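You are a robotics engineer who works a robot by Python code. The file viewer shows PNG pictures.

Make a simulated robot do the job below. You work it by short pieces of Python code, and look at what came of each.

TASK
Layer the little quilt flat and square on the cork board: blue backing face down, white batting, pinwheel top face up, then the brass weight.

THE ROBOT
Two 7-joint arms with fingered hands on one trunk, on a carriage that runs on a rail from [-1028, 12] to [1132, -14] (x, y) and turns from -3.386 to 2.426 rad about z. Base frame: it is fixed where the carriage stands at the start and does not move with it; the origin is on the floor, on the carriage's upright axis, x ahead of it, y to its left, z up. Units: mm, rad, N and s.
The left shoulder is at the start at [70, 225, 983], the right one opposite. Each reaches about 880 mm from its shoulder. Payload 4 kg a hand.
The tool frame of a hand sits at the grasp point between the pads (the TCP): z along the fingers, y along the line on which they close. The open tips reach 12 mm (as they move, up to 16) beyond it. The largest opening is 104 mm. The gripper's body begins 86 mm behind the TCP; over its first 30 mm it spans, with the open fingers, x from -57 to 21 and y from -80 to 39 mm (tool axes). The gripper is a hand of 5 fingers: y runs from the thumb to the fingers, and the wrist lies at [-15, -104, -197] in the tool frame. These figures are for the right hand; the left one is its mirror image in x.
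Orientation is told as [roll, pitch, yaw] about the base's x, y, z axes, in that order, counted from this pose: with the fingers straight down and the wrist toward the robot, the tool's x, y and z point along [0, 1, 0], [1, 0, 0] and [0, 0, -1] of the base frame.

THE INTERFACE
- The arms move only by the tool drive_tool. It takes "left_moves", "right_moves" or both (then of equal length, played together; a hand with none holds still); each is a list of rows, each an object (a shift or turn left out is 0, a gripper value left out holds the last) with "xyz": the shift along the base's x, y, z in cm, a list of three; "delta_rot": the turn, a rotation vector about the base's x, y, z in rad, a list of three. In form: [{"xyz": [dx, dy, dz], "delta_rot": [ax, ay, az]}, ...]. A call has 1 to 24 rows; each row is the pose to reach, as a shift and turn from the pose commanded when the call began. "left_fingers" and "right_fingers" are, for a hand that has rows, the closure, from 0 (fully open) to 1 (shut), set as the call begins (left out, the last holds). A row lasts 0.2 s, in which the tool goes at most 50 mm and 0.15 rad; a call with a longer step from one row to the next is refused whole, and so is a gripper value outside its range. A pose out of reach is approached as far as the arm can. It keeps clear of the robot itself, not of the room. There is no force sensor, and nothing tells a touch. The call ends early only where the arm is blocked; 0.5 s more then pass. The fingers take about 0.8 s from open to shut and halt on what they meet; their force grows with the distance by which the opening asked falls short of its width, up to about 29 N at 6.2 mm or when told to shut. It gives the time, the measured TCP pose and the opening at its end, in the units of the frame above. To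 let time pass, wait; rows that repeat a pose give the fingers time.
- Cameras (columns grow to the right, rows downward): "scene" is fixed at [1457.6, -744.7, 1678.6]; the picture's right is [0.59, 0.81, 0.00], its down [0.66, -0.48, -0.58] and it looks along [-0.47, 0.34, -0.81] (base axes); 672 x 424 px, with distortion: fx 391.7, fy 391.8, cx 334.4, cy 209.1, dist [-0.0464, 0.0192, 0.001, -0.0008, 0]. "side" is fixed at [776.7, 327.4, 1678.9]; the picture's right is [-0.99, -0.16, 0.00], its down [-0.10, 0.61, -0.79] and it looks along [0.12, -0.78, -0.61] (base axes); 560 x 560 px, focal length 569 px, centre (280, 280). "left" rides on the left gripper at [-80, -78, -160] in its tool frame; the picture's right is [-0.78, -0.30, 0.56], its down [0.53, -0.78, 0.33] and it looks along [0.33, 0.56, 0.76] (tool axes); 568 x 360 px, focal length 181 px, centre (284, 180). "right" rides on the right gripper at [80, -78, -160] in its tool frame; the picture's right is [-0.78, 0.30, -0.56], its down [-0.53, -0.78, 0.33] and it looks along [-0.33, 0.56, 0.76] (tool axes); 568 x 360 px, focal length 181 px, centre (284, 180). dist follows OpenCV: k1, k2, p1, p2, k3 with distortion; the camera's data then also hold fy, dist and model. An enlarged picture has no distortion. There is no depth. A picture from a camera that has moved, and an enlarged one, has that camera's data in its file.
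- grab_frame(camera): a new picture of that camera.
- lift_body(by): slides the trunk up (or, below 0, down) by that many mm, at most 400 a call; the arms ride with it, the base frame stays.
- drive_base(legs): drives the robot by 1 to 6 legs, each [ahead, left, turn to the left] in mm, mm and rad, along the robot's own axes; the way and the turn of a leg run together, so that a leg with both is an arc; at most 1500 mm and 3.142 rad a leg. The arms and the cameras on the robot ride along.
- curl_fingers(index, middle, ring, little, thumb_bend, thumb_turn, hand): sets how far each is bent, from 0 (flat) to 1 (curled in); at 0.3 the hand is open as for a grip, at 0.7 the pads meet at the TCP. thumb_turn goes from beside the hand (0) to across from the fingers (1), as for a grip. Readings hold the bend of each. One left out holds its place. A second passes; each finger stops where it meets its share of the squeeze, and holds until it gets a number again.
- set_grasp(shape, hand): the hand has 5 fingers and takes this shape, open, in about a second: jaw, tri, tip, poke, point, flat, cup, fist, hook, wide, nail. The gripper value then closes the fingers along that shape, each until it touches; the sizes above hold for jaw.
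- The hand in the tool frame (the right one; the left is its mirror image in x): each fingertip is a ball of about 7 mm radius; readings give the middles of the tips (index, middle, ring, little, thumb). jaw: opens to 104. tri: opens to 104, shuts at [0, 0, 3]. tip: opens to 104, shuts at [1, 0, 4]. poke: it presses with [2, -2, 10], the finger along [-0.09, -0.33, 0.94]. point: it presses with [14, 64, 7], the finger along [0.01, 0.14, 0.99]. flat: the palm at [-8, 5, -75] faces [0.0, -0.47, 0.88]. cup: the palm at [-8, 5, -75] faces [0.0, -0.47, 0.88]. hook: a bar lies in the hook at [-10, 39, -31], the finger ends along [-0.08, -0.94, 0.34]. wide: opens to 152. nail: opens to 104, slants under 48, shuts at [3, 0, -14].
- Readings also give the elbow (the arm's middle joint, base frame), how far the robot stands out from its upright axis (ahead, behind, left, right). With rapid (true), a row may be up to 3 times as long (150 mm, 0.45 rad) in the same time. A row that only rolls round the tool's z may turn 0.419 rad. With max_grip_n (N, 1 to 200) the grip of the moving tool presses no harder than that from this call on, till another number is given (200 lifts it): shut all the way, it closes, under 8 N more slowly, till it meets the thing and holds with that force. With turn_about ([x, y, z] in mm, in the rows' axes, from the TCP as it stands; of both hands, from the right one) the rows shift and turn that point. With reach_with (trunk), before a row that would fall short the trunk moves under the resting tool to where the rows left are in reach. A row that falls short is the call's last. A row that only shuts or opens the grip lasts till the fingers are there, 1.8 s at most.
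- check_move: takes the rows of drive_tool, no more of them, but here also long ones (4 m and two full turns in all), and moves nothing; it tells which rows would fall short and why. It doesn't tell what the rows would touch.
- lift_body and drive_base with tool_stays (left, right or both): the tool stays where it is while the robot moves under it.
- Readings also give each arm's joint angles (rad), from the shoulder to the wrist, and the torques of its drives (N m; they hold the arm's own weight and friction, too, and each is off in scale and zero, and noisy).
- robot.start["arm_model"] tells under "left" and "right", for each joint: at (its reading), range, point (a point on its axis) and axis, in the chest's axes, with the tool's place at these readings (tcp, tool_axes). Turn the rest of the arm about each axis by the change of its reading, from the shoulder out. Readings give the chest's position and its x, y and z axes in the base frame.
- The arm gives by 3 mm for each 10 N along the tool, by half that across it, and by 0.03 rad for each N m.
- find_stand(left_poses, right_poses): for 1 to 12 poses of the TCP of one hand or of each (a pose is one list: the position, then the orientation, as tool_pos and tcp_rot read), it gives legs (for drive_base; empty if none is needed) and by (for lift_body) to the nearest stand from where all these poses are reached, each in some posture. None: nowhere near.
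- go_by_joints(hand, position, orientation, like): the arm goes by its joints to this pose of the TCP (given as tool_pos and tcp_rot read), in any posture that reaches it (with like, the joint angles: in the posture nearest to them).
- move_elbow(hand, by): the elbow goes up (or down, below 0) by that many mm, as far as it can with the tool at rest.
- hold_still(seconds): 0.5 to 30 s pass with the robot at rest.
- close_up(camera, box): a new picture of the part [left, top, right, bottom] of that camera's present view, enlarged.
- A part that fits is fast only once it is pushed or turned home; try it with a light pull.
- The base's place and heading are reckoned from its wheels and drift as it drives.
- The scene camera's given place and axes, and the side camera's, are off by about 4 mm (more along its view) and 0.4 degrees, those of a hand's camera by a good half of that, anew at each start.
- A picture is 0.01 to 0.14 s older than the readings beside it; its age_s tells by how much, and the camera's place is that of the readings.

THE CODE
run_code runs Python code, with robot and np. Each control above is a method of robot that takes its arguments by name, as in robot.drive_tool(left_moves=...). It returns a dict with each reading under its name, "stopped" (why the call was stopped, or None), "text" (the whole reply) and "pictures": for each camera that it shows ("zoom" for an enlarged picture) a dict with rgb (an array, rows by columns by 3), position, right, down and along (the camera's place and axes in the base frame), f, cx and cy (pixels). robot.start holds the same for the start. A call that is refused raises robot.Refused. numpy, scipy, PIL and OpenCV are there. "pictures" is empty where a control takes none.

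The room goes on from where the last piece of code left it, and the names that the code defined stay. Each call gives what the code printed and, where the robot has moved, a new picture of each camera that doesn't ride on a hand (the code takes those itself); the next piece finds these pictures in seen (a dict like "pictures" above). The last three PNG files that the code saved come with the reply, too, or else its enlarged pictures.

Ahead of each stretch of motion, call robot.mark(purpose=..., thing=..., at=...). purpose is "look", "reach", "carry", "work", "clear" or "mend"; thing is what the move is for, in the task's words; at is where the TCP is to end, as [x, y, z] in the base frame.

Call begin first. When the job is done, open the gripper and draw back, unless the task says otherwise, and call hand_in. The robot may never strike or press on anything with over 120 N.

Request:
begin()

```text
The code runs in /workdir/runs/start0.
clock: 0.0
left_tool_pos: [624.4, 38.3, 944.2]
left_tcp_rot: [0.002, 0.001, 0.0]
left_gripper_width: 103.5
left_shape: jaw
left_bend: [0.3, 0.3, 0.3, 0.3, 0.3, 0.97]
left_fingertips: [[-6.0, 57.3, 2.1], [11.2, 59.3, 4.0], [27.8, 59.5, -0.7], [43.1, 56.7, -18.6], [-0.3, -59.1, 2.1]]
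left_joint angles: [1.293, 0.07, -0.625, 1.52, 0.454, -2.0, 0.691]
left_joint torques: [15.93, -4.13, 6.0, 2.52, -0.56, 1.03, -0.21]
left_elbow: [401.9, 233.9, 909.6]
right_tool_pos: [512.8, -357.9, 949.8]
right_tcp_rot: [-0.001, 0.001, 0.0]
right_gripper_width: 103.4
right_shape: jaw
right_bend: [0.3, 0.3, 0.3, 0.3, 0.3, 0.97]
right_fingertips: [[4.9, 57.3, 3.7], [-11.3, 59.1, 3.2], [-28.2, 58.7, 0.1], [-43.2, 55.5, -19.1], [1.2, -59.1, 1.9]]
right_joint angles: [1.173, 1.127, -0.518, 1.951, -1.908, 1.756, -2.569]
right_joint torques: [9.53, 4.07, 5.3, -0.16, -0.48, -0.54, 0.0]
right_elbow: [220.3, -528.6, 939.8]
trunk travel left (down, up): [-478.0, 462.0]
robot x, y, heading: [2.8, -0.1, -0.001]
stands out: [1354.0, 1249.0, 306.0, 607.0]
chest position: [-0.0, 0.4, 983.7]
chest axes: [[1.0, 0.0, 0.0], [0.0, 1.0, 0.0], [0.0, 0.0, 1.0]]
at 0 s; pictures: scene, side
```

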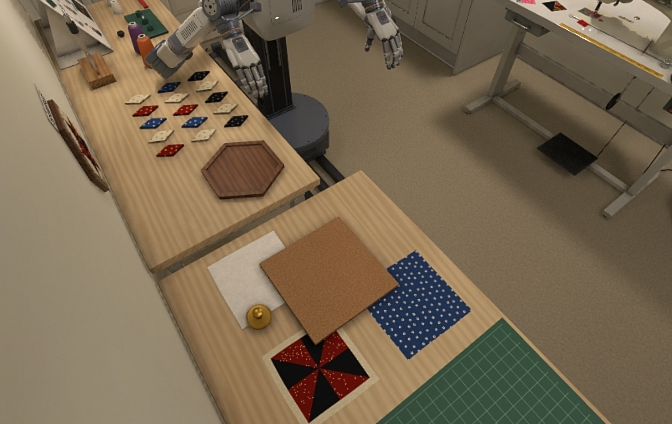

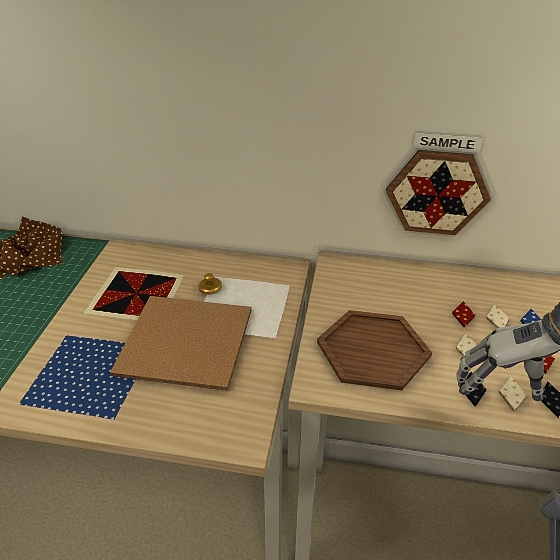

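```python
from PIL import Image
import cv2
s=robot.start
print(s.keys())
for k,v in s['pictures'].items():
    print(k,{a:(b if a!='rgb' else b.shape) for a,b in v.items()})
print(s['arm_model'])
def save(p,n):
    Image.fromarray(np.asarray(p['rgb']).astype(np.uint8)).save(n)
z1=robot.close_up(camera='scene',box=[190,200,490,424])['pictures']['zoom']
z2=robot.close_up(camera='side',box=[0,230,320,480])['pictures']['zoom']
print({a:(b if a!='rgb' else b.shape) for a,b in z1.items()})
print({a:(b if a!='rgb' else b.shape) for a,b in z2.items()})
save(z1,'z1.png');save(z2,'z2.png')
```

```text
dict_keys(['stopped', 'text', 'clock', 'left_tool_pos', 'left_tcp_rot', 'left_gripper_width', 'left_shape', 'left_bend', 'left_fingertips', 'left_joint angles', 'left_joint torques', 'left_elbow', 'right_tool_pos', 'right_tcp_rot', 'right_gripper_width', 'right_shape', 'right_bend', 'right_fingertips', 'right_joint angles', 'right_joint torques', 'right_elbow', 'trunk travel left (down, up)', 'robot x, y, heading', 'stands out', 'chest position', 'chest axes', 'pictures', 'arm_model'])
scene {'position': array([1457.6, -744.7, 1678.6]), 'right': array([0.5918, 0.8061, 0.    ]), 'down': array([ 0.6561, -0.4817, -0.581 ]), 'along': array([-0.4683,  0.3438, -0.8139]), 'f': 391.7, 'cx': 334.4, 'cy': 209.1, 'fy': 391.8, 'dist': array([-0.0464,  0.0192,  0.001 , -0.0008,  0.    ]), 'model': 'radial', 'age_s': 0.029, 'rgb': (424, 672, 3)}
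right {'position': array([ 434.5, -277. , 1110.6]), 'right': array([ 0.2961, -0.7767,  0.556 ]), 'down': array([-0.7779, -0.5339, -0.3314]), 'along': array([ 0.5542, -0.3344, -0.7622]), 'f': 180.9, 'cx': 284.0, 'cy': 180.0, 'age_s': 0.039, 'rgb': (360, 568, 3)}
left {'position': array([ 546.8,  -41.4, 1104.6]), 'right': array([-0.2944, -0.7759, -0.5579]), 'down': array([-0.7774,  0.534 , -0.3324]), 'along': array([ 0.5559,  0.3358, -0.7604]), 'f': 180.9, 'cx': 284.0, 'cy': 180.0, 'age_s': 0.028, 'rgb': (360, 568, 3)}
side {'position': array([ 776.7,  327.4, 1678.9]), 'right': array([-0.9874, -0.1582,  0.    ]), 'down': array([-0.0973,  0.6071, -0.7887]), 'along': array([ 0.1248, -0.7787, -0.6148]), 'f': 568.9, 'cx': 280.0, 'cy': 280.0, 'age_s': 0.054, 'rgb': (560, 560, 3)}
{'left': {'at': [1.29381, 0.07051, -0.625, 1.52053, 0.45396, -1.99997, 0.69098], 'range': [[-1.15192, 2.96706], [-0.40143, 2.56563], [-2.56563, 2.56563], [0.03491, 2.51327], [-2.86234, 2.86234], [-2.00713, 2.00713], [-3.00197, 3.00197]], 'point': [[70.0, 155.0, 0.0], [70.0, 225.0, 0.0], [167.9, 232.2, -27.8], [401.5, 237.3, -77.4], [452.0, 179.9, -6.4], [519.3, 53.9, 157.7], [552.4, 53.9, 113.8]], 'axis': [[0.0, -1.0, 0.0], [0.2734, 0.0, 0.9619], [-0.9595, -0.0705, 0.2727], [-0.105, -0.8089, -0.5785], [-0.3093, 0.5794, -0.7541], [-0.5089, -0.7707, -0.3835], [-0.6018, 0.0, 0.7987]], 'slides': [False, False, False, False, False, False, False], 'tcp': [623.8, 38.9, -39.5], 'tool_axes': [[-0.0001, 1.0, 0.0], [1.0, 0.0001, 0.0], [0.0, 0.0, -1.0]]}, 'right': {'at': [1.17373, 1.12766, -0.51854, 1.95058, -1.90799, 1.7565, -2.56912], 'range': [[-1.15192, 2.96706], [-0.40143, 2.56563], [-2.56563, 2.56563], [0.03491, 2.51327], [-2.86234, 2.86234], [-2.00713, 2.00713], [-3.00197, 3.00197]], 'point': [[70.0, -155.0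, 0.0], [70.0, -225.0, 0.0], [110.3, -317.2, -16.9], [219.4, -527.9, -43.8], [288.5, -488.6, 23.7], [407.9, -372.8, 164.0], [441.0, -372.8, 120.1]], 'axis': [[0.0, -1.0, 0.0], [-0.3867, 0.0, -0.9222], [0.3955, -0.9034, -0.1659], [-0.5319, -0.3725, 0.7604], [0.5488, 0.5323, 0.6446], [-0.4326, 0.8406, -0.3258], [0.6018, 0.0001, -0.7987]], 'slides': [False, False, False, False, False, False, False], 'tcp': [512.4, -357.8, -33.2], 'tool_axes': [[0.0, 1.0, 0.0001], [1.0, 0.0, -0.0001], [-0.0001, 0.0001, -1.0]]}}
{'position': array([1457.6, -744.7, 1678.6]), 'right': array([0.5918, 0.8061, 0.    ]), 'down': array([ 0.6561, -0.4817, -0.581 ]), 'along': array([-0.4683,  0.3438, -0.8139]), 'f': 726.6, 'cx': 324.8, 'cy': 17.1, 'age_s': 0.029, 'rgb': (422, 672, 3)}
{'position': array([ 776.7,  327.4, 1678.9]), 'right': array([-0.9874, -0.1582,  0.    ]), 'down': array([-0.0973,  0.6071, -0.7887]), 'along': array([ 0.1248, -0.7787, -0.6148]), 'f': 995.6, 'cx': 490.0, 'cy': 148.8, 'age_s': 0.054, 'rgb': (560, 560, 3)}
at 0 s; pictures: z1.png, z2.png
```

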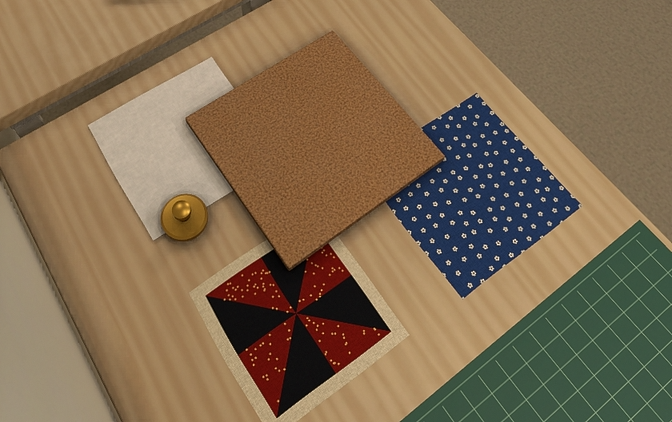

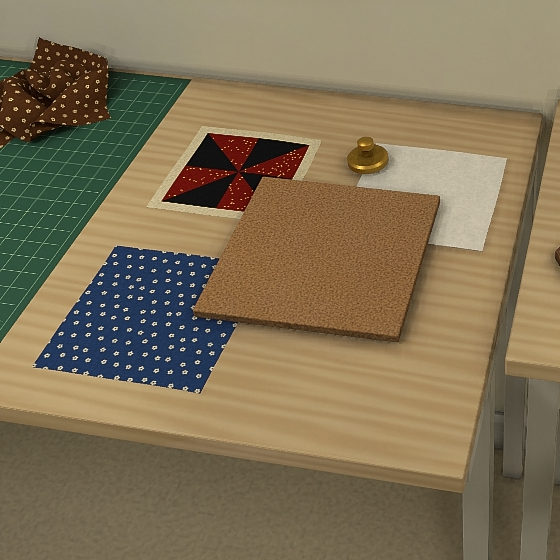

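```python
Z={}
def cu(cam,box,n):
    z=robot.close_up(camera=cam,box=box)['pictures']['zoom']
    Z[n]=z; save(z,n+'.png'); return z
cu('scene',[245,205,425,355],'a1')
cu('side',[95,265,275,405],'a2')
cu('side',[10,315,150,435],'a3')
for n in ['a1','a2','a3']: print(n,Z[n]['rgb'].shape,Z[n]['f'],Z[n]['cx'],Z[n]['cy'])
```

```text
a1 (422, 672, 3) 1095.3 334.0 11.4
a2 (560, 560, 3) 1770.0 575.6 108.9
a3 (560, 560, 3) 2275.7 1080.0 -100.0
at 0 s; pictures: a1.png, a2.png, a3.png
```

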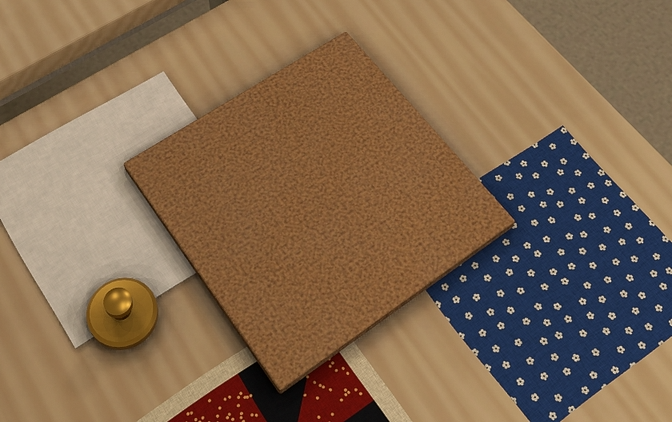

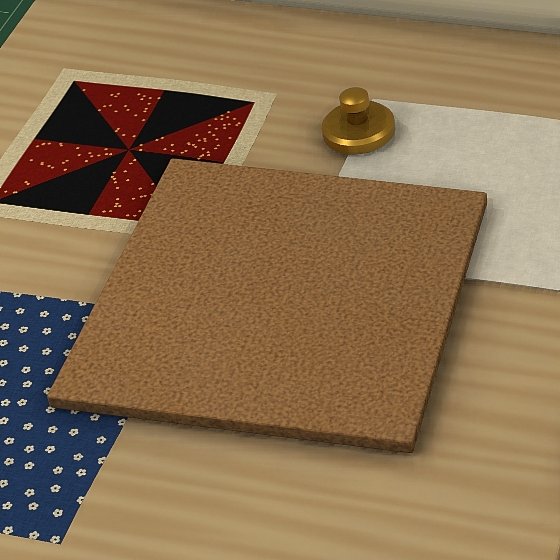

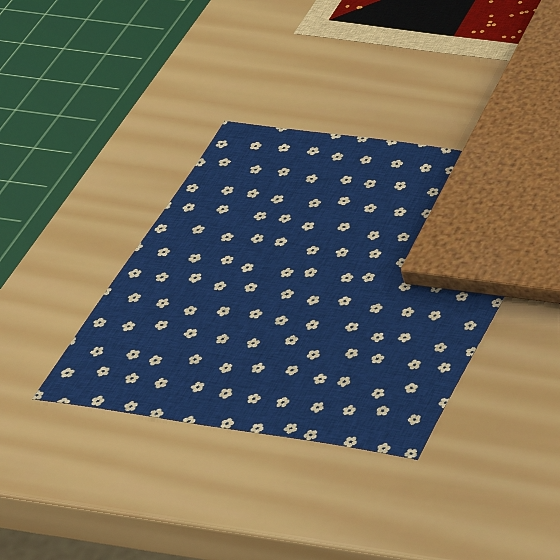

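```python
def ray(p,u,v):
    if 'dist' in p and p.get('dist') is not None:
        K=np.array([[p['f'],0,p['cx']],[0,p.get('fy',p['f']),p['cy']],[0,0,1.]])
        x,y=cv2.undistortPoints(np.array([[[u,v]]],float),K,np.array(p['dist']))[0,0]
    else:
        x=(u-p['cx'])/p['f'];y=(v-p['cy'])/p['f']
    d=x*np.array(p['right'])+y*np.array(p['down'])+np.array(p['along'])
    return np.array(p['position'],float),d/np.linalg.norm(d)
def tri(*obs):
    A=np.zeros((3,3));b=np.zeros(3);R=[]
    for p,u,v in obs:
        o,d=ray(p,u,v);M=np.eye(3)-np.outer(d,d);A+=M;b+=M@o;R.append((o,M))
    X=np.linalg.solve(A,b)
    return np.round(X,1),[round(float(np.linalg.norm(M@(X-o))),1) for o,M in R]
def onz(p,u,v,z):
    o,d=ray(p,u,v);return np.round(o+d*(z-o[2])/d[2],1)
def proj(p,X):
    X=np.array(X,float)-p['position']
    x=X@p['right']/(X@p['along']);y=X@p['down']/(X@p['along'])
    if 'dist' in p:
        k1,k2,p1,p2,k3=p['dist'];r2=x*x+y*y;f=1+k1*r2+k2*r2*r2+k3*r2**3
        x,y=x*f+2*p1*x*y+p2*(r2+2*x*x),y*f+p1*(r2+2*y*y)+2*p2*x*y
    return np.array([p['cx']+p['f']*x,p['cy']+p.get('fy',p['f'])*y])
a1,a2,a3=Z['a1'],Z['a2'],Z['a3']
print('board')
print(tri((a1,346,32),(a2,415,443)))
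print(tri((a1,515,222),(a2,48,398)))
print(tri((a1,281,389),(a2,171,159)))
print(tri((a1,125,165),(a2,487,193)))
print('blue')
print(tri((z1,476,93),(z2,200,393)))
print(tri((z1,581,206),(z2,33,367)))
print(tri((z1,464,298),(z2,116,246)))
print('white')
print(tri((z1,212,57),(z2,483,250)))
print(tri((z1,89,125),(z2,507,158)))
print('top')
print(tri((z1,190,292),(z2,321,139)))
print(tri((z1,409,335),(z2,147,207)))
print(tri((z1,297,314),(z2,238,172)))
print('weight knob')
print(tri((a1,118,301),(a2,354,97)))
```

```text
board
(array([ 995. , -392.5,  831.8]), [1.2, 1.2])
(array([1235. , -392.9,  832.5]), [0.9, 0.9])
(array([1234.3, -629.4,  839.1]), [1.0, 1.0])
(array([ 996.5, -630. ,  836.4]), [1.0, 1.0])
blue
(array([1187.7, -292.2,  821.8]), [1.2, 1.2])
(array([1380.3, -296.9,  821.9]), [2.2, 2.2])
(array([1375.5, -487.6,  825.3]), [1.3, 1.3])
white
(array([ 927.3, -551.2,  824.9]), [1.2, 1.2])
(array([ 923.9, -735. ,  826.4]), [0.8, 0.8])
top
(array([1187.1, -734.5,  828.8]), [0.7, 0.7])
(array([1368.8, -563. ,  825.2]), [1.4, 1.4])
(array([1277.8, -649.9,  825.5]), [1.2, 1.2])
weight knob
(array([1110.4, -696. ,  861.6]), [0.4, 0.4])
at 0 s; pictures: none, as the robot has not moved
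```

```python
cu('side',[80,330,170,420],'b1')
cu('side',[185,255,275,345],'b2')
cu('scene',[235,290,345,360],'b3')
```

```text
at 0 s; pictures: b1.png, b2.png, b3.png
```

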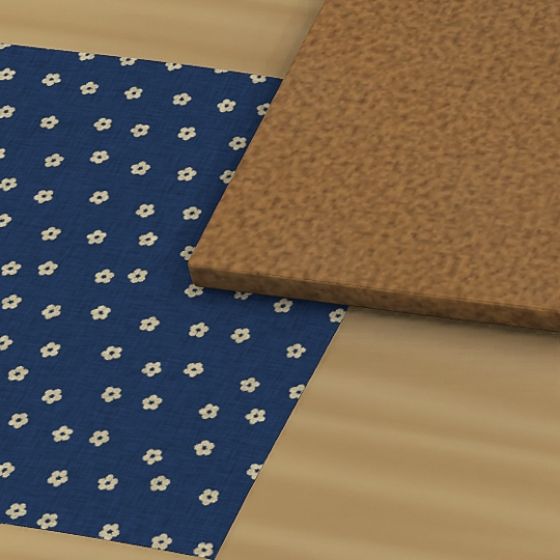

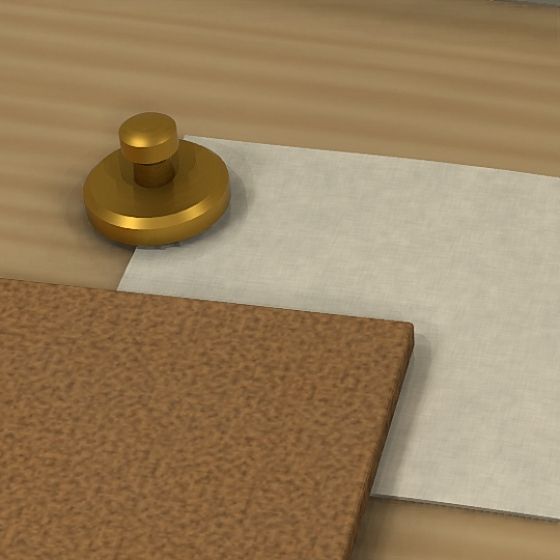

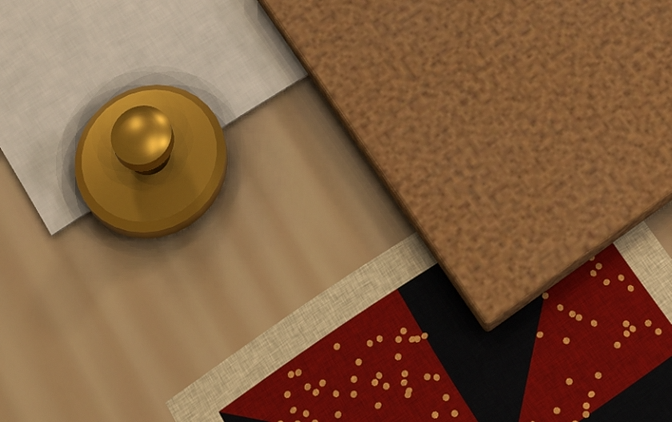

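```python
cu('scene',[345,255,457,325],'c1')
cu('side',[190,345,280,435],'c2')
cu('scene',[290,165,402,235],'c3')
for n in ['b1','c1','c2','c3']: print(n,Z[n]['rgb'].shape,Z[n]['f'],Z[n]['cx'],Z[n]['cy'])
```

```text
b1 (560, 560, 3) 3540.0 1244.4 -311.1
c1 (422, 672, 3) 2329.3 -63.2 -272.3
c2 (560, 560, 3) 3540.0 560.0 -404.4
c3 (422, 672, 3) 2345.0 266.1 265.8
at 0 s; pictures: c1.png, c2.png, c3.png
```

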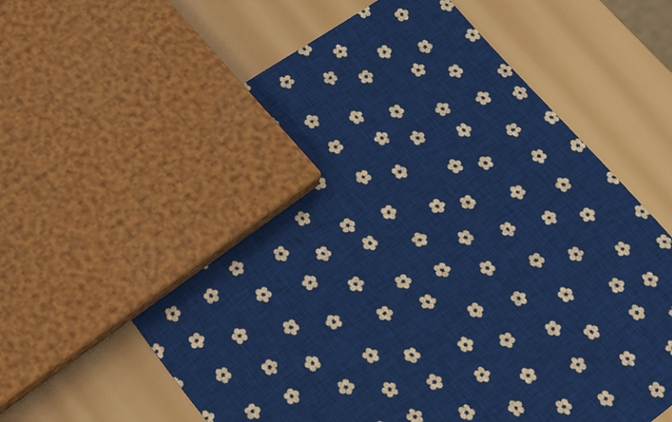

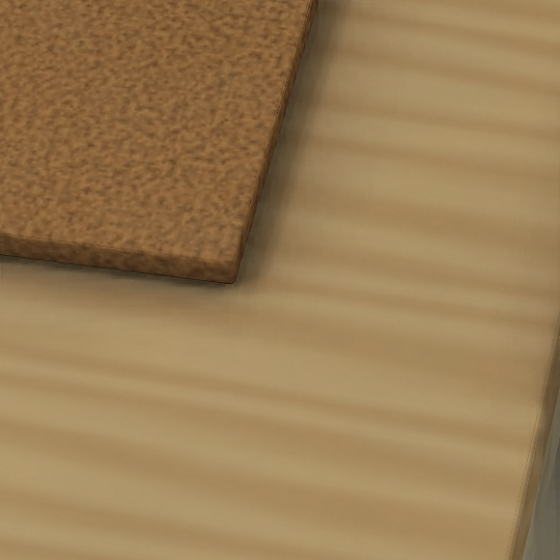

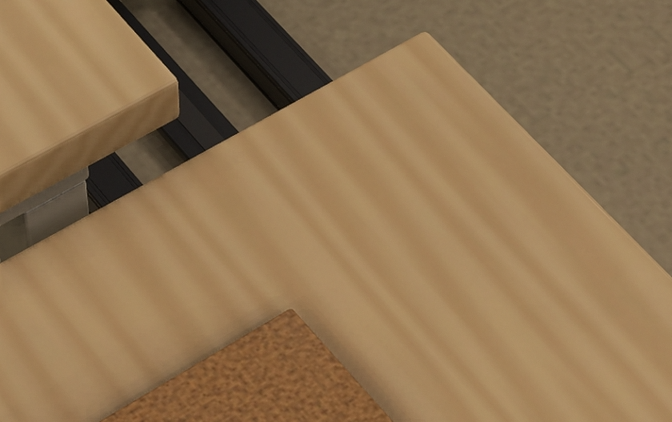

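```python
def projN(p,X):
    X=X-np.array(p['position'])
    w=X@p['along'];x=X@p['right']/w;y=X@p['down']/w
    if 'dist' in p:
        k1,k2,p1,p2,k3=p['dist'];r2=x*x+y*y;f=1+k1*r2+k2*r2*r2+k3*r2**3
        x,y=x*f+2*p1*x*y+p2*(r2+2*x*x),y*f+p1*(r2+2*y*y)+2*p2*x*y
    return p['cx']+p['f']*x,p['cy']+p.get('fy',p['f'])*y
def ortho(p,x0,x1,y0,y1,z,s=1.0,grid=50):
    # robot's view when facing -y: right = -x, up = -y
    xs=np.arange(x1,x0,-1/s);ys=np.arange(y0,y1,1/s)
    XX,YY=np.meshgrid(xs,ys)
    u,v=projN(p,np.stack([XX,YY,np.full_like(XX,z)],-1))
    im=cv2.remap(np.asarray(p['rgb']).astype(np.uint8),u.astype(np.float32),v.astype(np.float32),cv2.INTER_CUBIC)
    if grid:
        for x in range(int(np.ceil(x0/grid)*grid),int(x1),grid):
            c=int((x1-x)*s);cv2.line(im,(c,0),(c,8),(255,255,0),1);cv2.putText(im,str(x),(c-16,20),0,0.35,(255,255,0),1)
            for y in range(int(np.ceil(y0/grid)*grid),int(y1),grid):
                r=int((y-y0)*s);cv2.drawMarker(im,(c,r),(0,255,255),cv2.MARKER_CROSS,5,1)
        for y in range(int(np.ceil(y0/grid)*grid),int(y1),grid):
            r=int((y-y0)*s);cv2.putText(im,str(y),(0,r+4),0,0.35,(255,255,0),1)
    return im
d1=cu('scene',[140,150,540,424],'d1'); d2=cu('side',[0,200,330,500],'d2')
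Image.fromarray(ortho(d1,820,1500,-860,-150,824,1.3)).save('o1.png')
Image.fromarray(ortho(d2,820,1500,-860,-150,824,1.3)).save('o2.png')
print(tri((Z['c3'],427,32),(z2,463,480)))
print('top corner',tri((Z['c1'],322,176),(Z['b1'],189,263)))
print('corner2',tri((Z['c3'],292,309),(Z['c2'],238,262)))
```

```text
(array([ 894.5, -235. ,  816.4]), [0.7, 0.7])
top corner (array([1235.3, -393.5,  833.6]), [0.6, 0.6])
corner2 (array([ 995.2, -392.5,  832.7]), [1.1, 1.1])
at 0 s; pictures: d2.png, o1.png, o2.png
```

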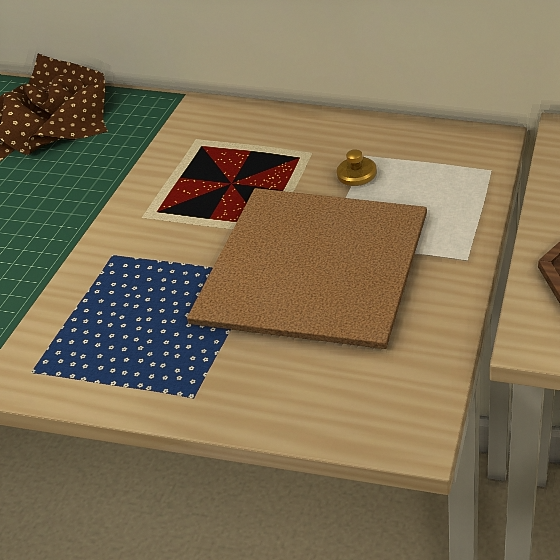

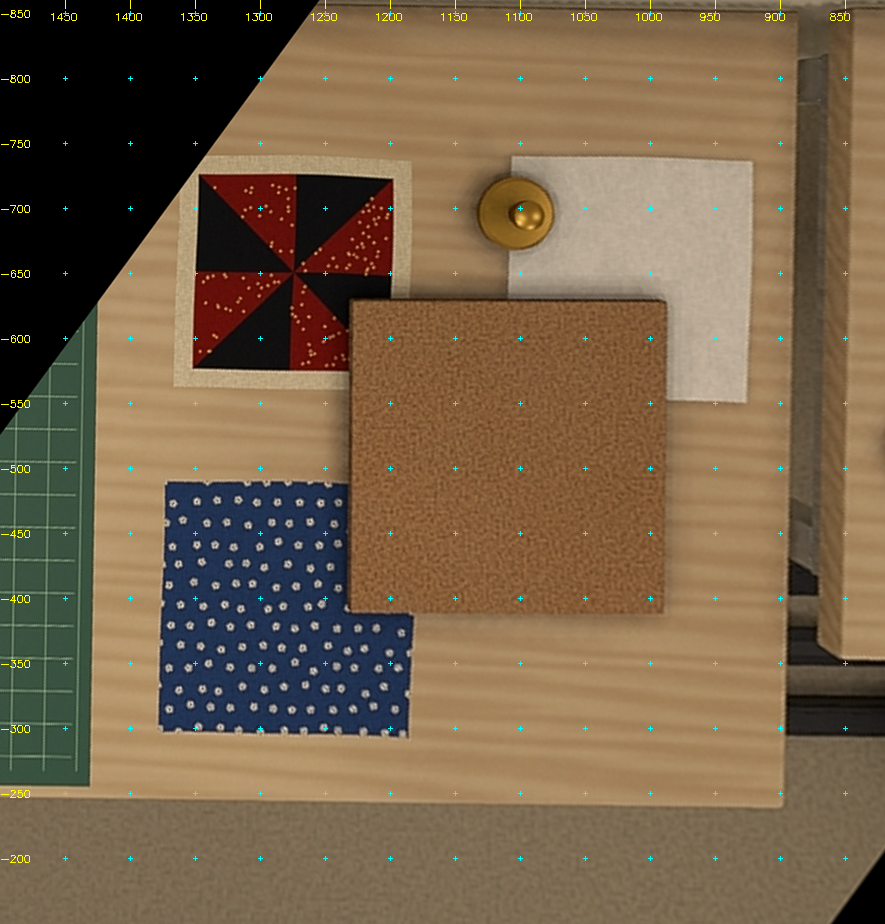

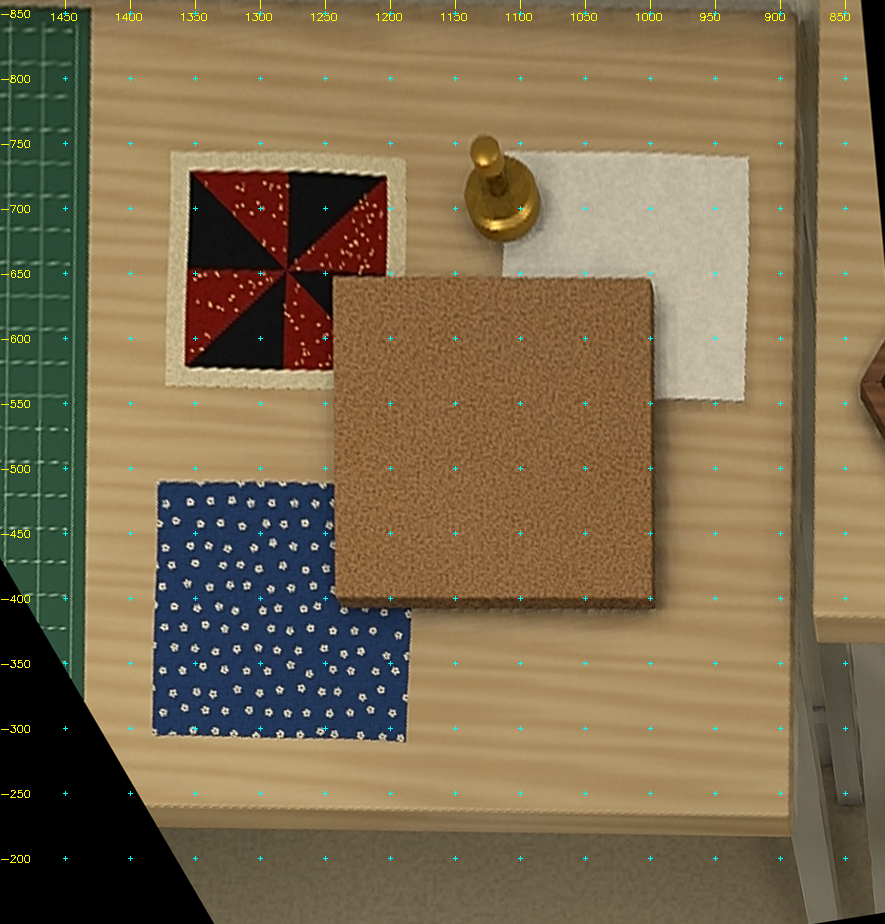

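```python
cu('side',[0,205,93,298],'e1')
save(s['pictures']['left'],'l0.png'); save(s['pictures']['right'],'r0.png')
```

```text
at 0 s; pictures: e1.png, l0.png, r0.png
```

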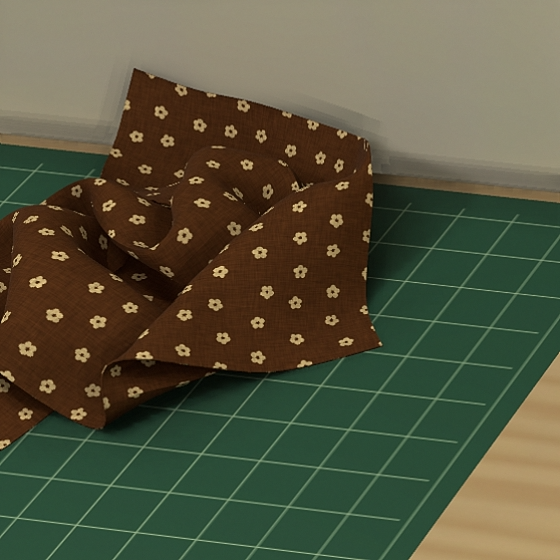

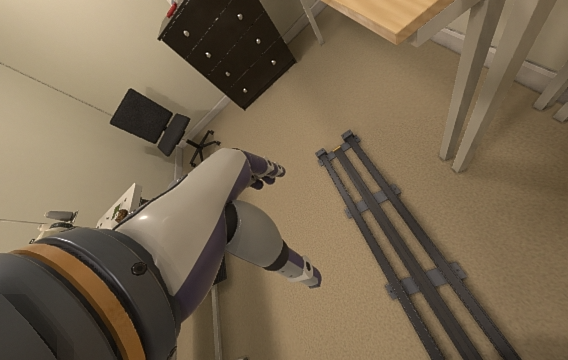

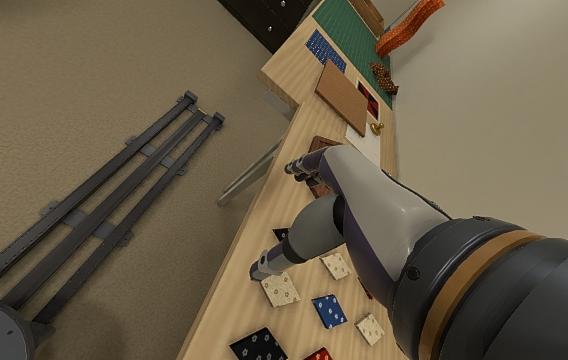

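```python
cu('right',[275,20,425,150],'f1')
cu('right',[290,45,385,105],'f2')
cu('right',[335,90,430,150],'f3')
```

```text
at 0 s; pictures: f1.png, f2.png, f3.png
```

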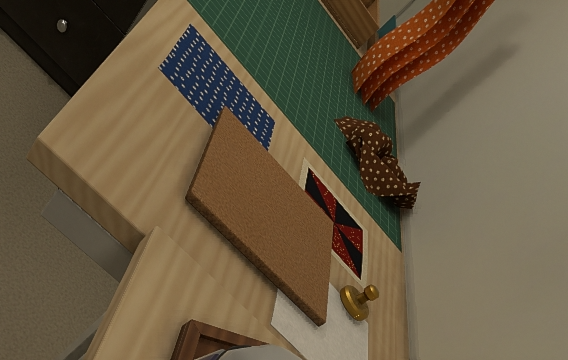

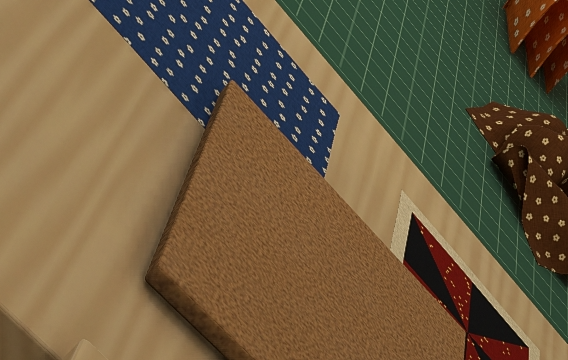

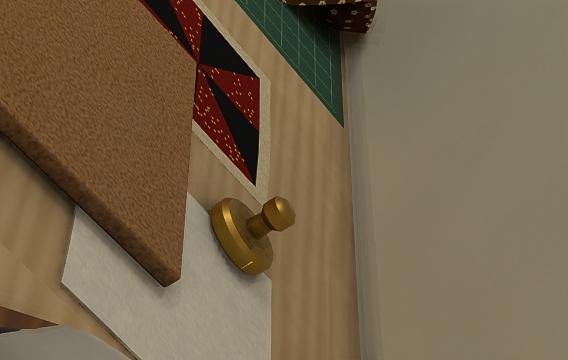

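```python
g=cu('right',[325,100,375,150],'g1')
im=Image.fromarray(Z['f3']['rgb']).crop((0,120,240,360)).resize((960,960),Image.BICUBIC); im.save('g2.png')
f2=Z['f2']
for z in [820,824,833,836]:
    print(z,onz(f2,147,275,z),onz(f2,147,284,z),onz(Z['f3'],178,279,z),onz(Z['f3'],166,288,z),onz(Z['f3'],62,283,z))
```

```text
820 [1002.8 -393.7  820. ] [ 996.  -395.6  820. ] [1018.6 -646.9  820. ] [1000.5 -636.7  820. ] [ 926.5 -553.8  820. ]
824 [ 995.  -392.1  824. ] [ 988.3 -394.   824. ] [1010.6 -641.8  824. ] [ 992.7 -631.8  824. ] [ 919.8 -549.9  824. ]
833 [ 977.4 -388.5  833. ] [ 970.9 -390.3  833. ] [ 992.5 -630.4  833. ] [ 975.2 -620.7  833. ] [ 904.5 -541.4  833. ]
836 [ 971.5 -387.3  836. ] [ 965.1 -389.1  836. ] [ 986.5 -626.6  836. ] [ 969.3 -616.9  836. ] [ 899.4 -538.5  836. ]
at 0 s; pictures: g1.png, g2.png
```

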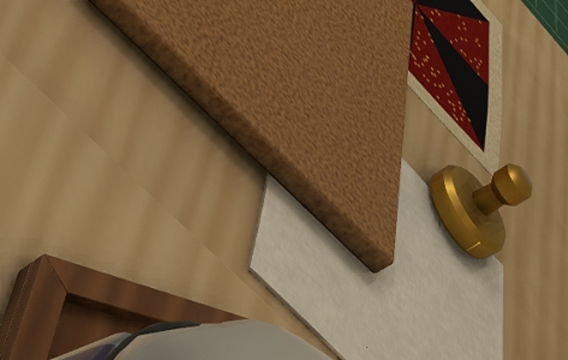

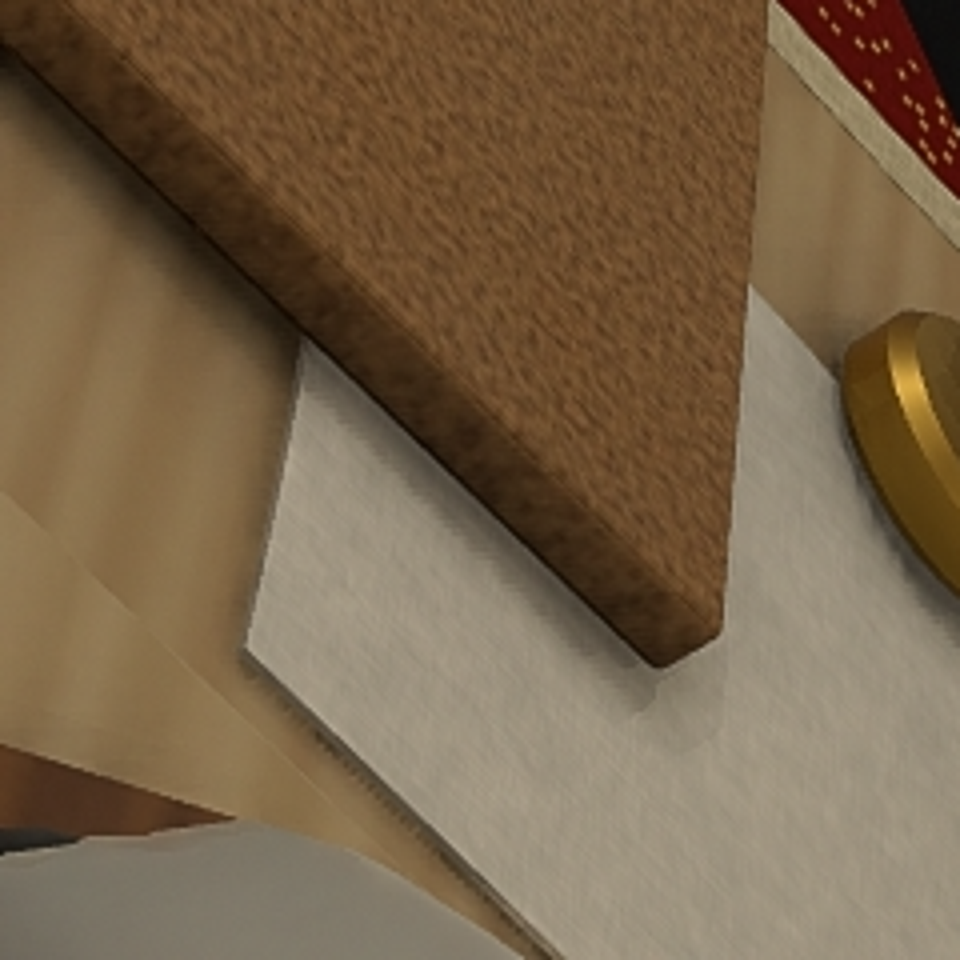

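```python
from scipy.spatial.transform import Rotation as Rot
H=-np.pi/2
print('orange foot',onz(Z['f1'],365,95,824),'brown',onz(Z['f1'],340,122,824),onz(Z['f1'],415,208,824))
d=0.4
L=[[1360,-314,832,0,0,H-d],[1340,-330,1030,0,0,H-d],[1190,-420,1030,0,0,H-d],[1190,-600,845,0,0,H-d],[1350,-720,832,0,0,H-d],[1090,-720,832,0,0,H-d],[1090,-740,1030,0,0,H-d]]
R=[[1207,-310,832,0,0,H+d],[1187,-330,1030,0,0,H+d],[1040,-420,1030,0,0,H+d],[1040,-600,845,0,0,H+d],[1207,-720,832,0,0,H+d],[944,-720,832,0,0,H+d],[944,-740,1030,0,0,H+d]]
try:
    r=robot.find_stand(left_poses=L,right_poses=R); print(r['text'])
except Exception as e: print(e)
cu('scene',[130,0,410,176],'h1')
```

```text
orange foot [1933.1 -723.2  824. ] brown [1636.  -641.7  824. ] [1659.6 -909.5  824. ]
legs: None
by: None
at 0 s; pictures: scene, side, h1.png
```

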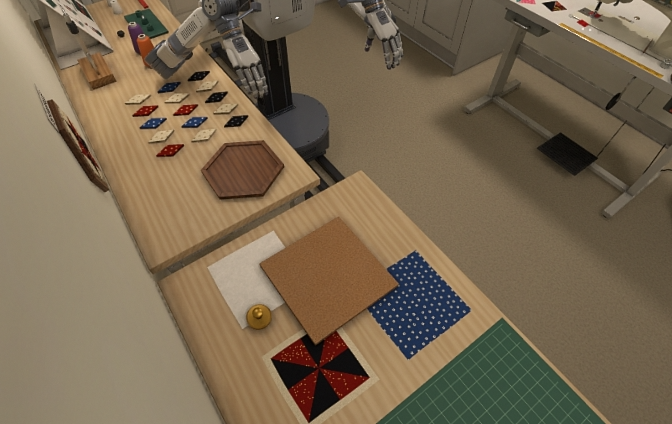

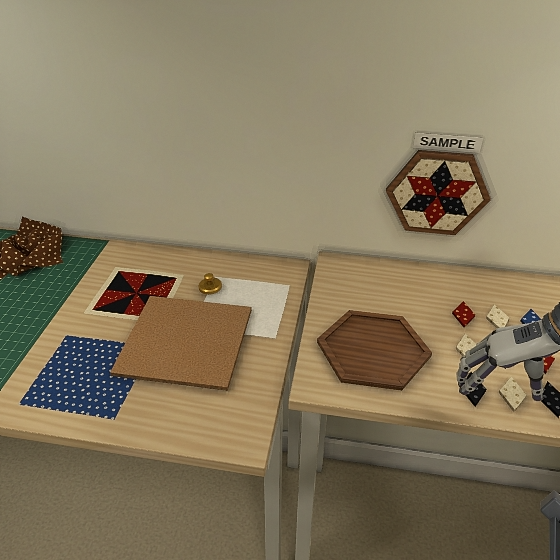

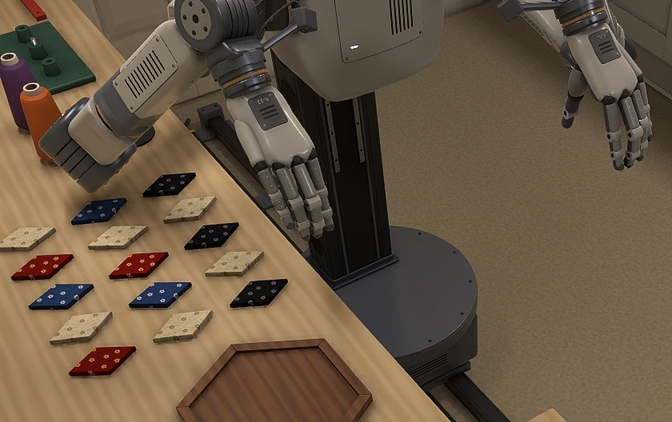

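```python
from scipy.optimize import least_squares
AM=s['arm_model']
R0=np.array([[0,1,0],[1,0,0],[0,0,-1.]]).T
def Rtool(rpy): return Rot.from_euler('xyz',rpy).as_matrix()@R0
def rod(a,t):
    K=np.array([[0,-a[2],a[1]],[a[2],0,-a[0]],[-a[1],a[0],0]]);return np.eye(3)+np.sin(t)*K+(1-np.cos(t))*K@K
MOD={h:dict(at=np.array(AM[h]['at']),P=np.array(AM[h]['point']),A=np.array([np.array(a)/np.linalg.norm(a) for a in AM[h]['axis']]),tcp=np.array(AM[h]['tcp']),T=np.array(AM[h]['tool_axes']).T,rng=np.array(AM[h]['range'])) for h in AM}
def fk(h,q):
    m=MOD[h];R=np.eye(3);t=np.zeros(3);pts=[]
    for i in range(7):
        pts.append(R@m['P'][i]+t)
        Ri=rod(m['A'][i],q[i]-m['at'][i]);ti=m['P'][i]-Ri@m['P'][i]
        t=R@ti+t;R=R@Ri
    return R@m['tcp']+t,R@m['T'],np.array(pts)
def ik(h,pos,Rm,stand,q0,w=0.02):
    x,y,hd,zc=stand;Rc=rod([0,0,1],hd)
    p=Rc.T@(np.array(pos,float)-[x,y,zc]);Rt=Rc.T@Rm
    rng=MOD[h]['rng'];q0=np.clip(q0,rng[:,0]+0.02,rng[:,1]-0.02)
    def f(q):
        a,b,_=fk(h,q);return np.r_[(a-p)/100,Rot.from_matrix(b@Rt.T).as_rotvec()*3,w*(q-q0)]
    r=least_squares(f,q0,bounds=(rng[:,0]+0.01,rng[:,1]-0.01),max_nfev=60)
    a,b,pts=fk(h,r.x)
    return r.x,np.linalg.norm(a-p),np.linalg.norm(Rot.from_matrix(b@Rt.T).as_rotvec()),pts@Rc.T+[x,y,zc]
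np.set_printoptions(precision=2,suppress=True,linewidth=170)
for zc in [1100,1200,1300]:
    print('chest',zc)
    for h,PS in (('left',L),('right',R)):
        q=MOD[h]['at']
        for P in PS:
            q,e,er,pts=ik(h,P[:3],Rtool(P[3:]),(1125,-14,H,zc),q)
            print(h,P[:3],q,round(e,1),round(er,3),pts[3].round(),pts[5].round())
```

```text
chest 1100
left [1360, -314, 832] [-0.05  0.18  0.4   2.5   0.75 -2.   -0.28] 53.7 0.12 [1419.  -86.  766.] [1455. -288. 1013.]
left [1340, -330, 1030] [ 1.05  0.95 -0.19  2.5   1.65 -2.    0.86] 26.7 0.062 [1625. -267. 1017.] [1402. -273. 1248.]
left [1190, -420, 1030] [ 1.31  0.48 -0.79  2.34  1.17 -2.    1.09] 0.0 0.0 [1495. -385. 1035.] [1245. -330. 1227.]
left [1190, -600, 845] [ 1.04  0.54 -1.06  1.8   0.77 -1.36  0.67] 0.0 0.0 [1509. -349.  957.] [1245. -510. 1042.]
left [1350, -720, 832] [ 1.08  0.62 -0.93  1.28  1.04 -1.12  0.09] 0.0 0.0 [1536. -342.  977.] [1404. -630. 1029.]
left [1090, -720, 832] [ 1.19  0.1  -1.08  1.08  0.74 -1.17  0.46] 0.0 0.0 [1366. -403.  982.] [1145. -630. 1029.]
left [1090, -740, 1030] [ 1.54  0.   -0.95  0.87  0.9  -1.4   0.33] 0.0 0.0 [1334. -424. 1100.] [1145. -650. 1227.]
right [1207, -310, 832] [ 0.98  0.08 -1.51  2.34 -2.72  2.   -1.69] 0.0 0.0 [ 894. -367.  911.] [1152. -220. 1029.]
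right [1187, -330, 1030] [ 1.62  0.08 -1.12  2.3  -1.9   2.   -1.51] 0.0 0.0 [ 890. -423. 1125.] [1132. -240. 1227.]
right [1040, -420, 1030] [ 1.45  0.66 -0.93  2.36 -1.86  1.81 -2.02] 0.0 0.0 [ 703. -361. 1079.] [ 986. -330. 1227.]
right [1040, -600, 845] [ 1.15  0.63 -1.21  1.82 -2.29  1.25 -2.42] 0.0 0.0 [ 714. -347.  991.] [ 986. -510. 1042.]
right [1207, -720, 832] [ 1.29  0.01 -1.26  0.95 -2.3   1.08 -2.59] 0.0 0.0 [ 917. -412. 1012.] [1152. -630. 1029.]
right [944, -720, 832] [ 1.19  0.6  -1.14  1.3  -2.07  1.05 -2.9 ] 0.0 0.0 [ 723. -357. 1001.] [ 890. -630. 1029.]
right [944, -740, 1030] [ 1.55  0.51 -1.08  1.12 -1.91  1.35 -2.99] 0.0 0.0 [ 750. -390. 1102.] [ 890. -650. 1227.]
chest 1200
left [1360, -314, 832] [ 0.49  1.47 -1.36  2.5   0.15 -0.78  1.15] 13.4 0.019 [1686. -113. 1155.] [1422. -234. 1019.]
left [1340, -330, 1030] [ 1.21  1.43 -1.    2.5   1.45 -1.26  0.67] 52.6 0.131 [1684. -147. 1188.] [1418. -316. 1244.]
left [1190, -420, 1030] [ 1.33  0.69 -1.22  2.43  0.98 -1.63  1.2 ] 0.0 0.0 [1553. -351. 1142.] [1245. -330. 1227.]
left [1190, -600, 845] [ 1.1   0.58 -1.42  1.7   0.71 -1.04  0.84] 0.0 0.0 [1520. -349. 1070.] [1245. -510. 1042.]
left [1350, -720, 832] [ 1.11  0.64 -1.28  1.16  1.15 -0.79  0.13] 0.0 0.0 [1537. -342. 1079.] [1404. -630. 1029.]
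left [1090, -720, 832] [ 1.17  0.1  -1.37  0.93  0.84 -0.88  0.55] 0.0 0.0 [1363. -399. 1072.] [1145. -630. 1029.]
left [1090, -740, 1030] [ 1.46  0.1  -1.24  0.97  1.02 -1.18  0.46] 0.0 0.0 [1364. -423. 1169.] [1145. -650. 1227.]
right [1207, -310, 832] [ 1.02  0.15 -1.83  2.21 -2.85  1.71 -1.51] 0.1 0.0 [ 869. -370. 1017.] [1153. -220. 1029.]
right [1187, -330, 1030] [ 1.34  0.1  -1.32  2.39 -2.26  2.   -1.55] 0.0 0.0 [ 885. -416. 1126.] [1132. -240. 1227.]
right [1040, -420, 1030] [ 1.26  0.75 -1.13  2.45 -2.16  1.64 -2.01] 0.0 0.0 [ 681. -334. 1128.] [ 986. -330. 1227.]
right [1040, -600, 845] [ 1.04  0.62 -1.33  1.72 -2.44  1.05 -2.37] 0.0 0.0 [ 718. -334. 1058.] [ 986. -510. 1042.]
right [1207, -720, 832] [ 1.17 -0.05 -1.33  0.79 -2.35  0.88 -2.61] 0.1 0.0 [ 935. -398. 1072.] [1152. -629. 1029.]
right [944, -720, 832] [ 1.09  0.56 -1.24  1.17 -2.1   0.84 -2.92] 0.0 0.0 [ 735. -351. 1068.] [ 890. -630. 1029.]
right [944, -740, 1030] [ 1.39  0.56 -1.15  1.21 -1.95  1.18 -2.95] 0.0 0.0 [ 734. -378. 1156.] [ 890. -650. 1227.]
chest 1300
left [1360, -314, 832] [ 0.17  1.28 -1.23  2.28 -0.12 -0.75  1.21] 0.1 0.0 [1670. -110. 1186.] [1414. -224. 1029.]
left [1340, -330, 1030] [ 0.73  1.46 -1.08  2.5   0.9  -0.93  0.76] 49.2 0.105 [1686. -129. 1264.] [1421. -303. 1214.]
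left [1190, -420, 1030] [ 0.95  0.7  -1.23  2.4   0.6  -1.56  1.08] 0.0 0.0 [1554. -309. 1146.] [1245. -330. 1227.]
left [1190, -600, 845] [ 0.86  0.5  -1.33  1.51  0.53 -0.9   0.77] 0.0 0.0 [1496. -321. 1104.] [1245. -510. 1042.]
left [1350, -720, 832] [ 0.93  0.49 -1.13  0.9   1.11 -0.66 -0.07] 0.1 0.0 [1494. -336. 1122.] [1404. -630. 1029.]
left [1090, -720, 832] [ 1.02 -0.05 -1.26  0.59  0.75 -0.68  0.37] 0.0 0.0 [1313. -375. 1127.] [1145. -630. 1029.]
left [1090, -740, 1030] [ 1.26  0.07 -1.18  0.94  0.85 -1.08  0.44] 0.0 0.0 [1357. -411. 1204.] [1145. -650. 1227.]
right [1207, -310, 832] [ 1.2  -0.02 -2.26  1.99 -2.85  1.43 -1.09] 0.1 0.001 [ 922. -396. 1165.] [1153. -220. 1029.]
right [1187, -330, 1030] [ 1.56  0.12 -1.85  2.36 -2.4   1.59 -1.23] 0.0 0.0 [ 878. -424. 1290.] [1132. -240. 1227.]
right [1040, -420, 1030] [ 1.67  0.76 -1.98  2.42 -2.45  1.17 -1.63] 0.0 0.0 [ 679. -342. 1319.] [ 986. -330. 1227.]
right [1040, -600, 845] [ 1.36  0.49 -2.07  1.53 -2.55  0.62 -1.83] 0.0 0.0 [ 755. -383. 1225.] [ 985. -510. 1042.]
right [1207, -720, 832] [ 1.12 -0.25 -1.65  0.29 -1.97  0.54 -2.79] 0.4 0.001 [1005. -375. 1158.] [1152. -629. 1029.]
right [944, -720, 832] [ 1.14  0.46 -1.63  0.92 -1.88  0.5  -2.94] 0.0 0.0 [ 766. -368. 1167.] [ 890. -630. 1029.]
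right [944, -740, 1030] [ 1.44  0.59 -1.57  1.18 -1.8   0.84 -2.88] 0.0 0.0 [ 727. -375. 1262.] [ 890. -650. 1227.]
at 0 s; pictures: none, as the robot has not moved
```

```python
rho=0.25;d=0.12
def PL(x,y,z,p=0): return [x,y,z,-rho,p,H-d]
def PR(x,y,z,p=0): return [x,y,z,rho,p,H+d]
blueL=[PL(1360,-314,832),PL(1360,-375,1030),PL(1190,-425,1030),PL(1190,-600,845)]
blueR=[PR(1207,-310,832),PR(1207,-372,1030),PR(1040,-425,1030),PR(1040,-600,845)]
farL=[PL(1090,-718,832),PL(1090,-680,1030),PL(1350,-718,832),PL(1350,-680,1030),PL(1190,-425,1030)]
farR=[PR(944,-718,832),PR(944,-680,1030),PR(1207,-718,832),PR(1207,-680,1030),PR(1040,-425,1030)]
def ev(stand,L,R):
    out=[]
    for h,PS in (('left',L),('right',R)):
        q=np.array([1.1,0.6,-1.2,1.8,0.7,-1.2,0.7]) if h=='left' else np.array([1.1,0.6,-1.2,1.8,-2.3,1.2,-2.2])
        mid=q.copy()
        for P in PS:
            q,e,er,pts=ik(h,P[:3],Rtool(P[3:]),stand,mid,w=0.03)
            rng=MOD[h]['rng']
            out.append((e,q[3]))
    return np.array(out)
for x,dh in [(1125,0),(1125,0.2),(1125,0.35),(1050,0.1),(1050,0.25),(1000,0.1),(1000,0.3)]:
    for zc in [1150,1250]:
        o=ev((x,-13,H+dh,zc),blueL+farL,blueR+farR)
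        print(x,dh,zc,'err',o[:,0].max().round(1),'elbow',o[:,1])
for a,b in ((blueL,blueR),(farL,farR),(blueL+farL,blueR+farR)):
    print(robot.find_stand(left_poses=a,right_poses=b)['text'])
```

```text
1125 0 1150 err 29.3 elbow [2.5  2.5  2.43 1.79 1.1  1.36 1.25 1.5  2.43 2.33 2.29 2.45 1.8  1.27 1.52 0.98 1.27 2.45]
1125 0 1250 err 19.9 elbow [2.39 2.5  2.45 1.63 0.88 1.38 1.05 1.51 2.45 2.14 2.31 2.47 1.65 1.08 1.54 0.74 1.28 2.47]
1125 0.2 1150 err 17.8 elbow [2.5  2.45 2.27 1.59 0.74 1.1  0.97 1.27 2.27 2.44 2.43 2.5  1.97 1.48 1.7  1.27 1.51 2.5 ]
1125 0.2 1250 err 25.8 elbow [2.31 2.47 2.29 1.44 0.34 1.12 0.72 1.29 2.29 2.23 2.45 2.5  1.81 1.31 1.72 1.08 1.52 2.5 ]
1125 0.35 1150 err 37.5 elbow [2.44 2.34 2.16 1.43 0.5  0.85 0.67 1.06 2.16 2.5  2.5  2.5  2.08 1.6  1.81 1.45 1.66 2.5 ]
1125 0.35 1250 err 48.1 elbow [2.24 2.36 2.18 1.27 0.43 0.88 0.18 1.08 2.18 2.3  2.5  2.5  1.92 1.43 1.83 1.27 1.68 2.5 ]
1050 0.1 1150 err 0.1 elbow [2.47 2.4  2.4  1.73 1.07 1.35 1.03 1.31 2.4  2.17 2.15 2.43 1.82 1.38 1.62 0.91 1.2  2.43]
1050 0.1 1250 err 0.2 elbow [2.26 2.42 2.42 1.57 0.85 1.37 0.8  1.33 2.42 1.99 2.16 2.45 1.67 1.2  1.63 0.63 1.21 2.45]
1050 0.25 1150 err 7.7 elbow [2.4  2.31 2.28 1.58 0.81 1.15 0.77 1.12 2.28 2.25 2.25 2.5  1.95 1.53 1.75 1.15 1.39 2.5 ]
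1050 0.25 1250 err 14.3 elbow [2.2  2.33 2.3  1.42 0.48 1.17 0.41 1.14 2.3  2.07 2.27 2.5  1.8  1.36 1.77 0.94 1.4  2.5 ]
1000 0.1 1150 err 0.2 elbow [2.36 2.3  2.39 1.72 1.12 1.39 0.93 1.23 2.39 2.01 1.99 2.34 1.75 1.35 1.59 0.67 1.02 2.34]
1000 0.1 1250 err 3.0 elbow [2.16 2.32 2.41 1.57 0.91 1.41 0.66 1.25 2.41 1.84 2.   2.36 1.6  1.17 1.61 0.16 1.04 2.36]
1000 0.3 1150 err 0.3 elbow [2.27 2.19 2.24 1.52 0.78 1.13 0.49 0.95 2.24 2.12 2.12 2.49 1.93 1.56 1.78 1.05 1.3  2.49]
1000 0.3 1250 err 12.2 elbow [2.09 2.21 2.26 1.37 0.42 1.15 0.14 0.98 2.26 1.95 2.14 2.5  1.78 1.39 1.79 0.82 1.32 2.5 ]
legs: [[965.9, -11.6, 0.0], [0.0, 0.0, -1.047]]
by: 0.0
legs: None
by: None
legs: None
by: None
at 0 s; pictures: scene, side
```

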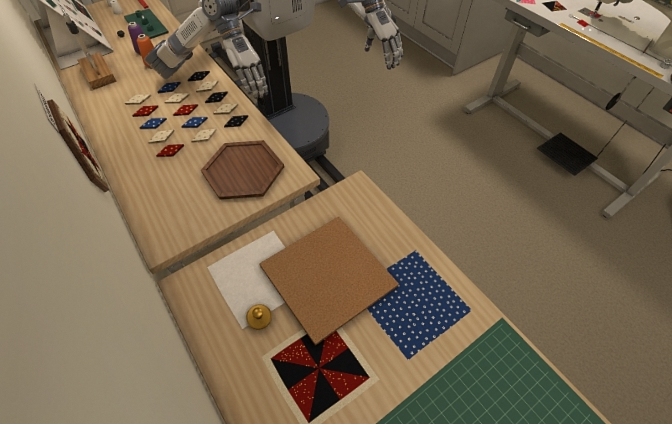

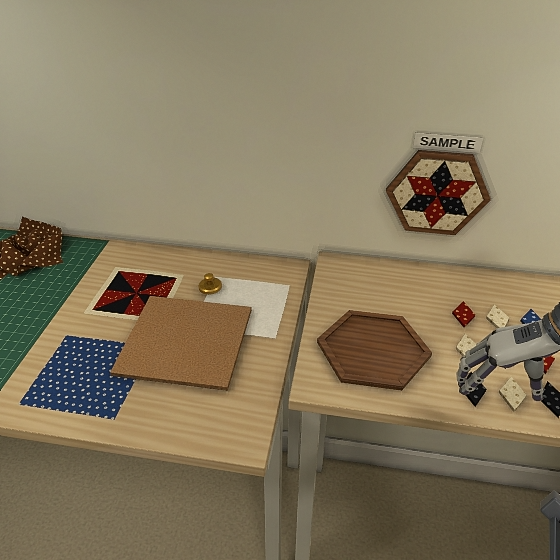

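```python
robot.mark(purpose='reach',thing='blue backing',at=[1283,-312,900])
r=robot.lift_body(by=185)
r=robot.drive_base(legs=[[1027,-11.3,0],[0,0,-1.45]])
print(r['text'])
```

```text
clock: 12.1
left_tool_pos: [1126.2, -629.3, 1128.2]
left_tcp_rot: [0.0, 0.0, -1.471]
left_gripper_width: 103.5
left_shape: jaw
left_bend: [0.3, 0.3, 0.3, 0.3, 0.3, 0.97]
left_fingertips: [[-6.0, 57.3, 2.1], [11.2, 59.3, 4.0], [27.8, 59.5, -0.7], [43.1, 56.7, -18.6], [-0.3, -59.1, 2.1]]
left_joint angles: [1.295, 0.07, -0.625, 1.52, 0.454, -2.0, 0.689]
left_joint torques: [15.64, -3.72, 6.26, 2.72, -0.51, 1.1, -0.18]
left_elbow: [1298.8, -389.3, 1092.4]
right_tool_pos: [719.5, -558.2, 1136.3]
right_tcp_rot: [0.0, 0.0, -1.472]
right_gripper_width: 103.4
right_shape: jaw
right_bend: [0.3, 0.3, 0.3, 0.3, 0.3, 0.97]
right_fingertips: [[4.9, 57.3, 3.7], [-11.3, 59.1, 3.2], [-28.2, 58.7, 0.1], [-43.2, 55.5, -19.1], [1.2, -59.1, 1.9]]
right_joint angles: [1.171, 1.126, -0.513, 1.95, -1.909, 1.759, -2.571]
right_joint torques: [10.29, 3.96, 5.15, -0.2, -0.54, -0.44, 0.0]
right_elbow: [522.7, -286.5, 1120.7]
trunk travel left (down, up): [-663.0, 277.0]
robot x, y, heading: [1024.3, -14.4, -1.469]
stands out: [700.0, 378.0, 339.0, 2273.0]
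chest position: [1026.2, -11.8, 1166.9]
chest axes: [[0.0995, -0.995, -0.0001], [0.995, 0.0995, -0.0003], [0.0003, -0.0001, 1.0]]
at 12 s; pictures: scene, side
```

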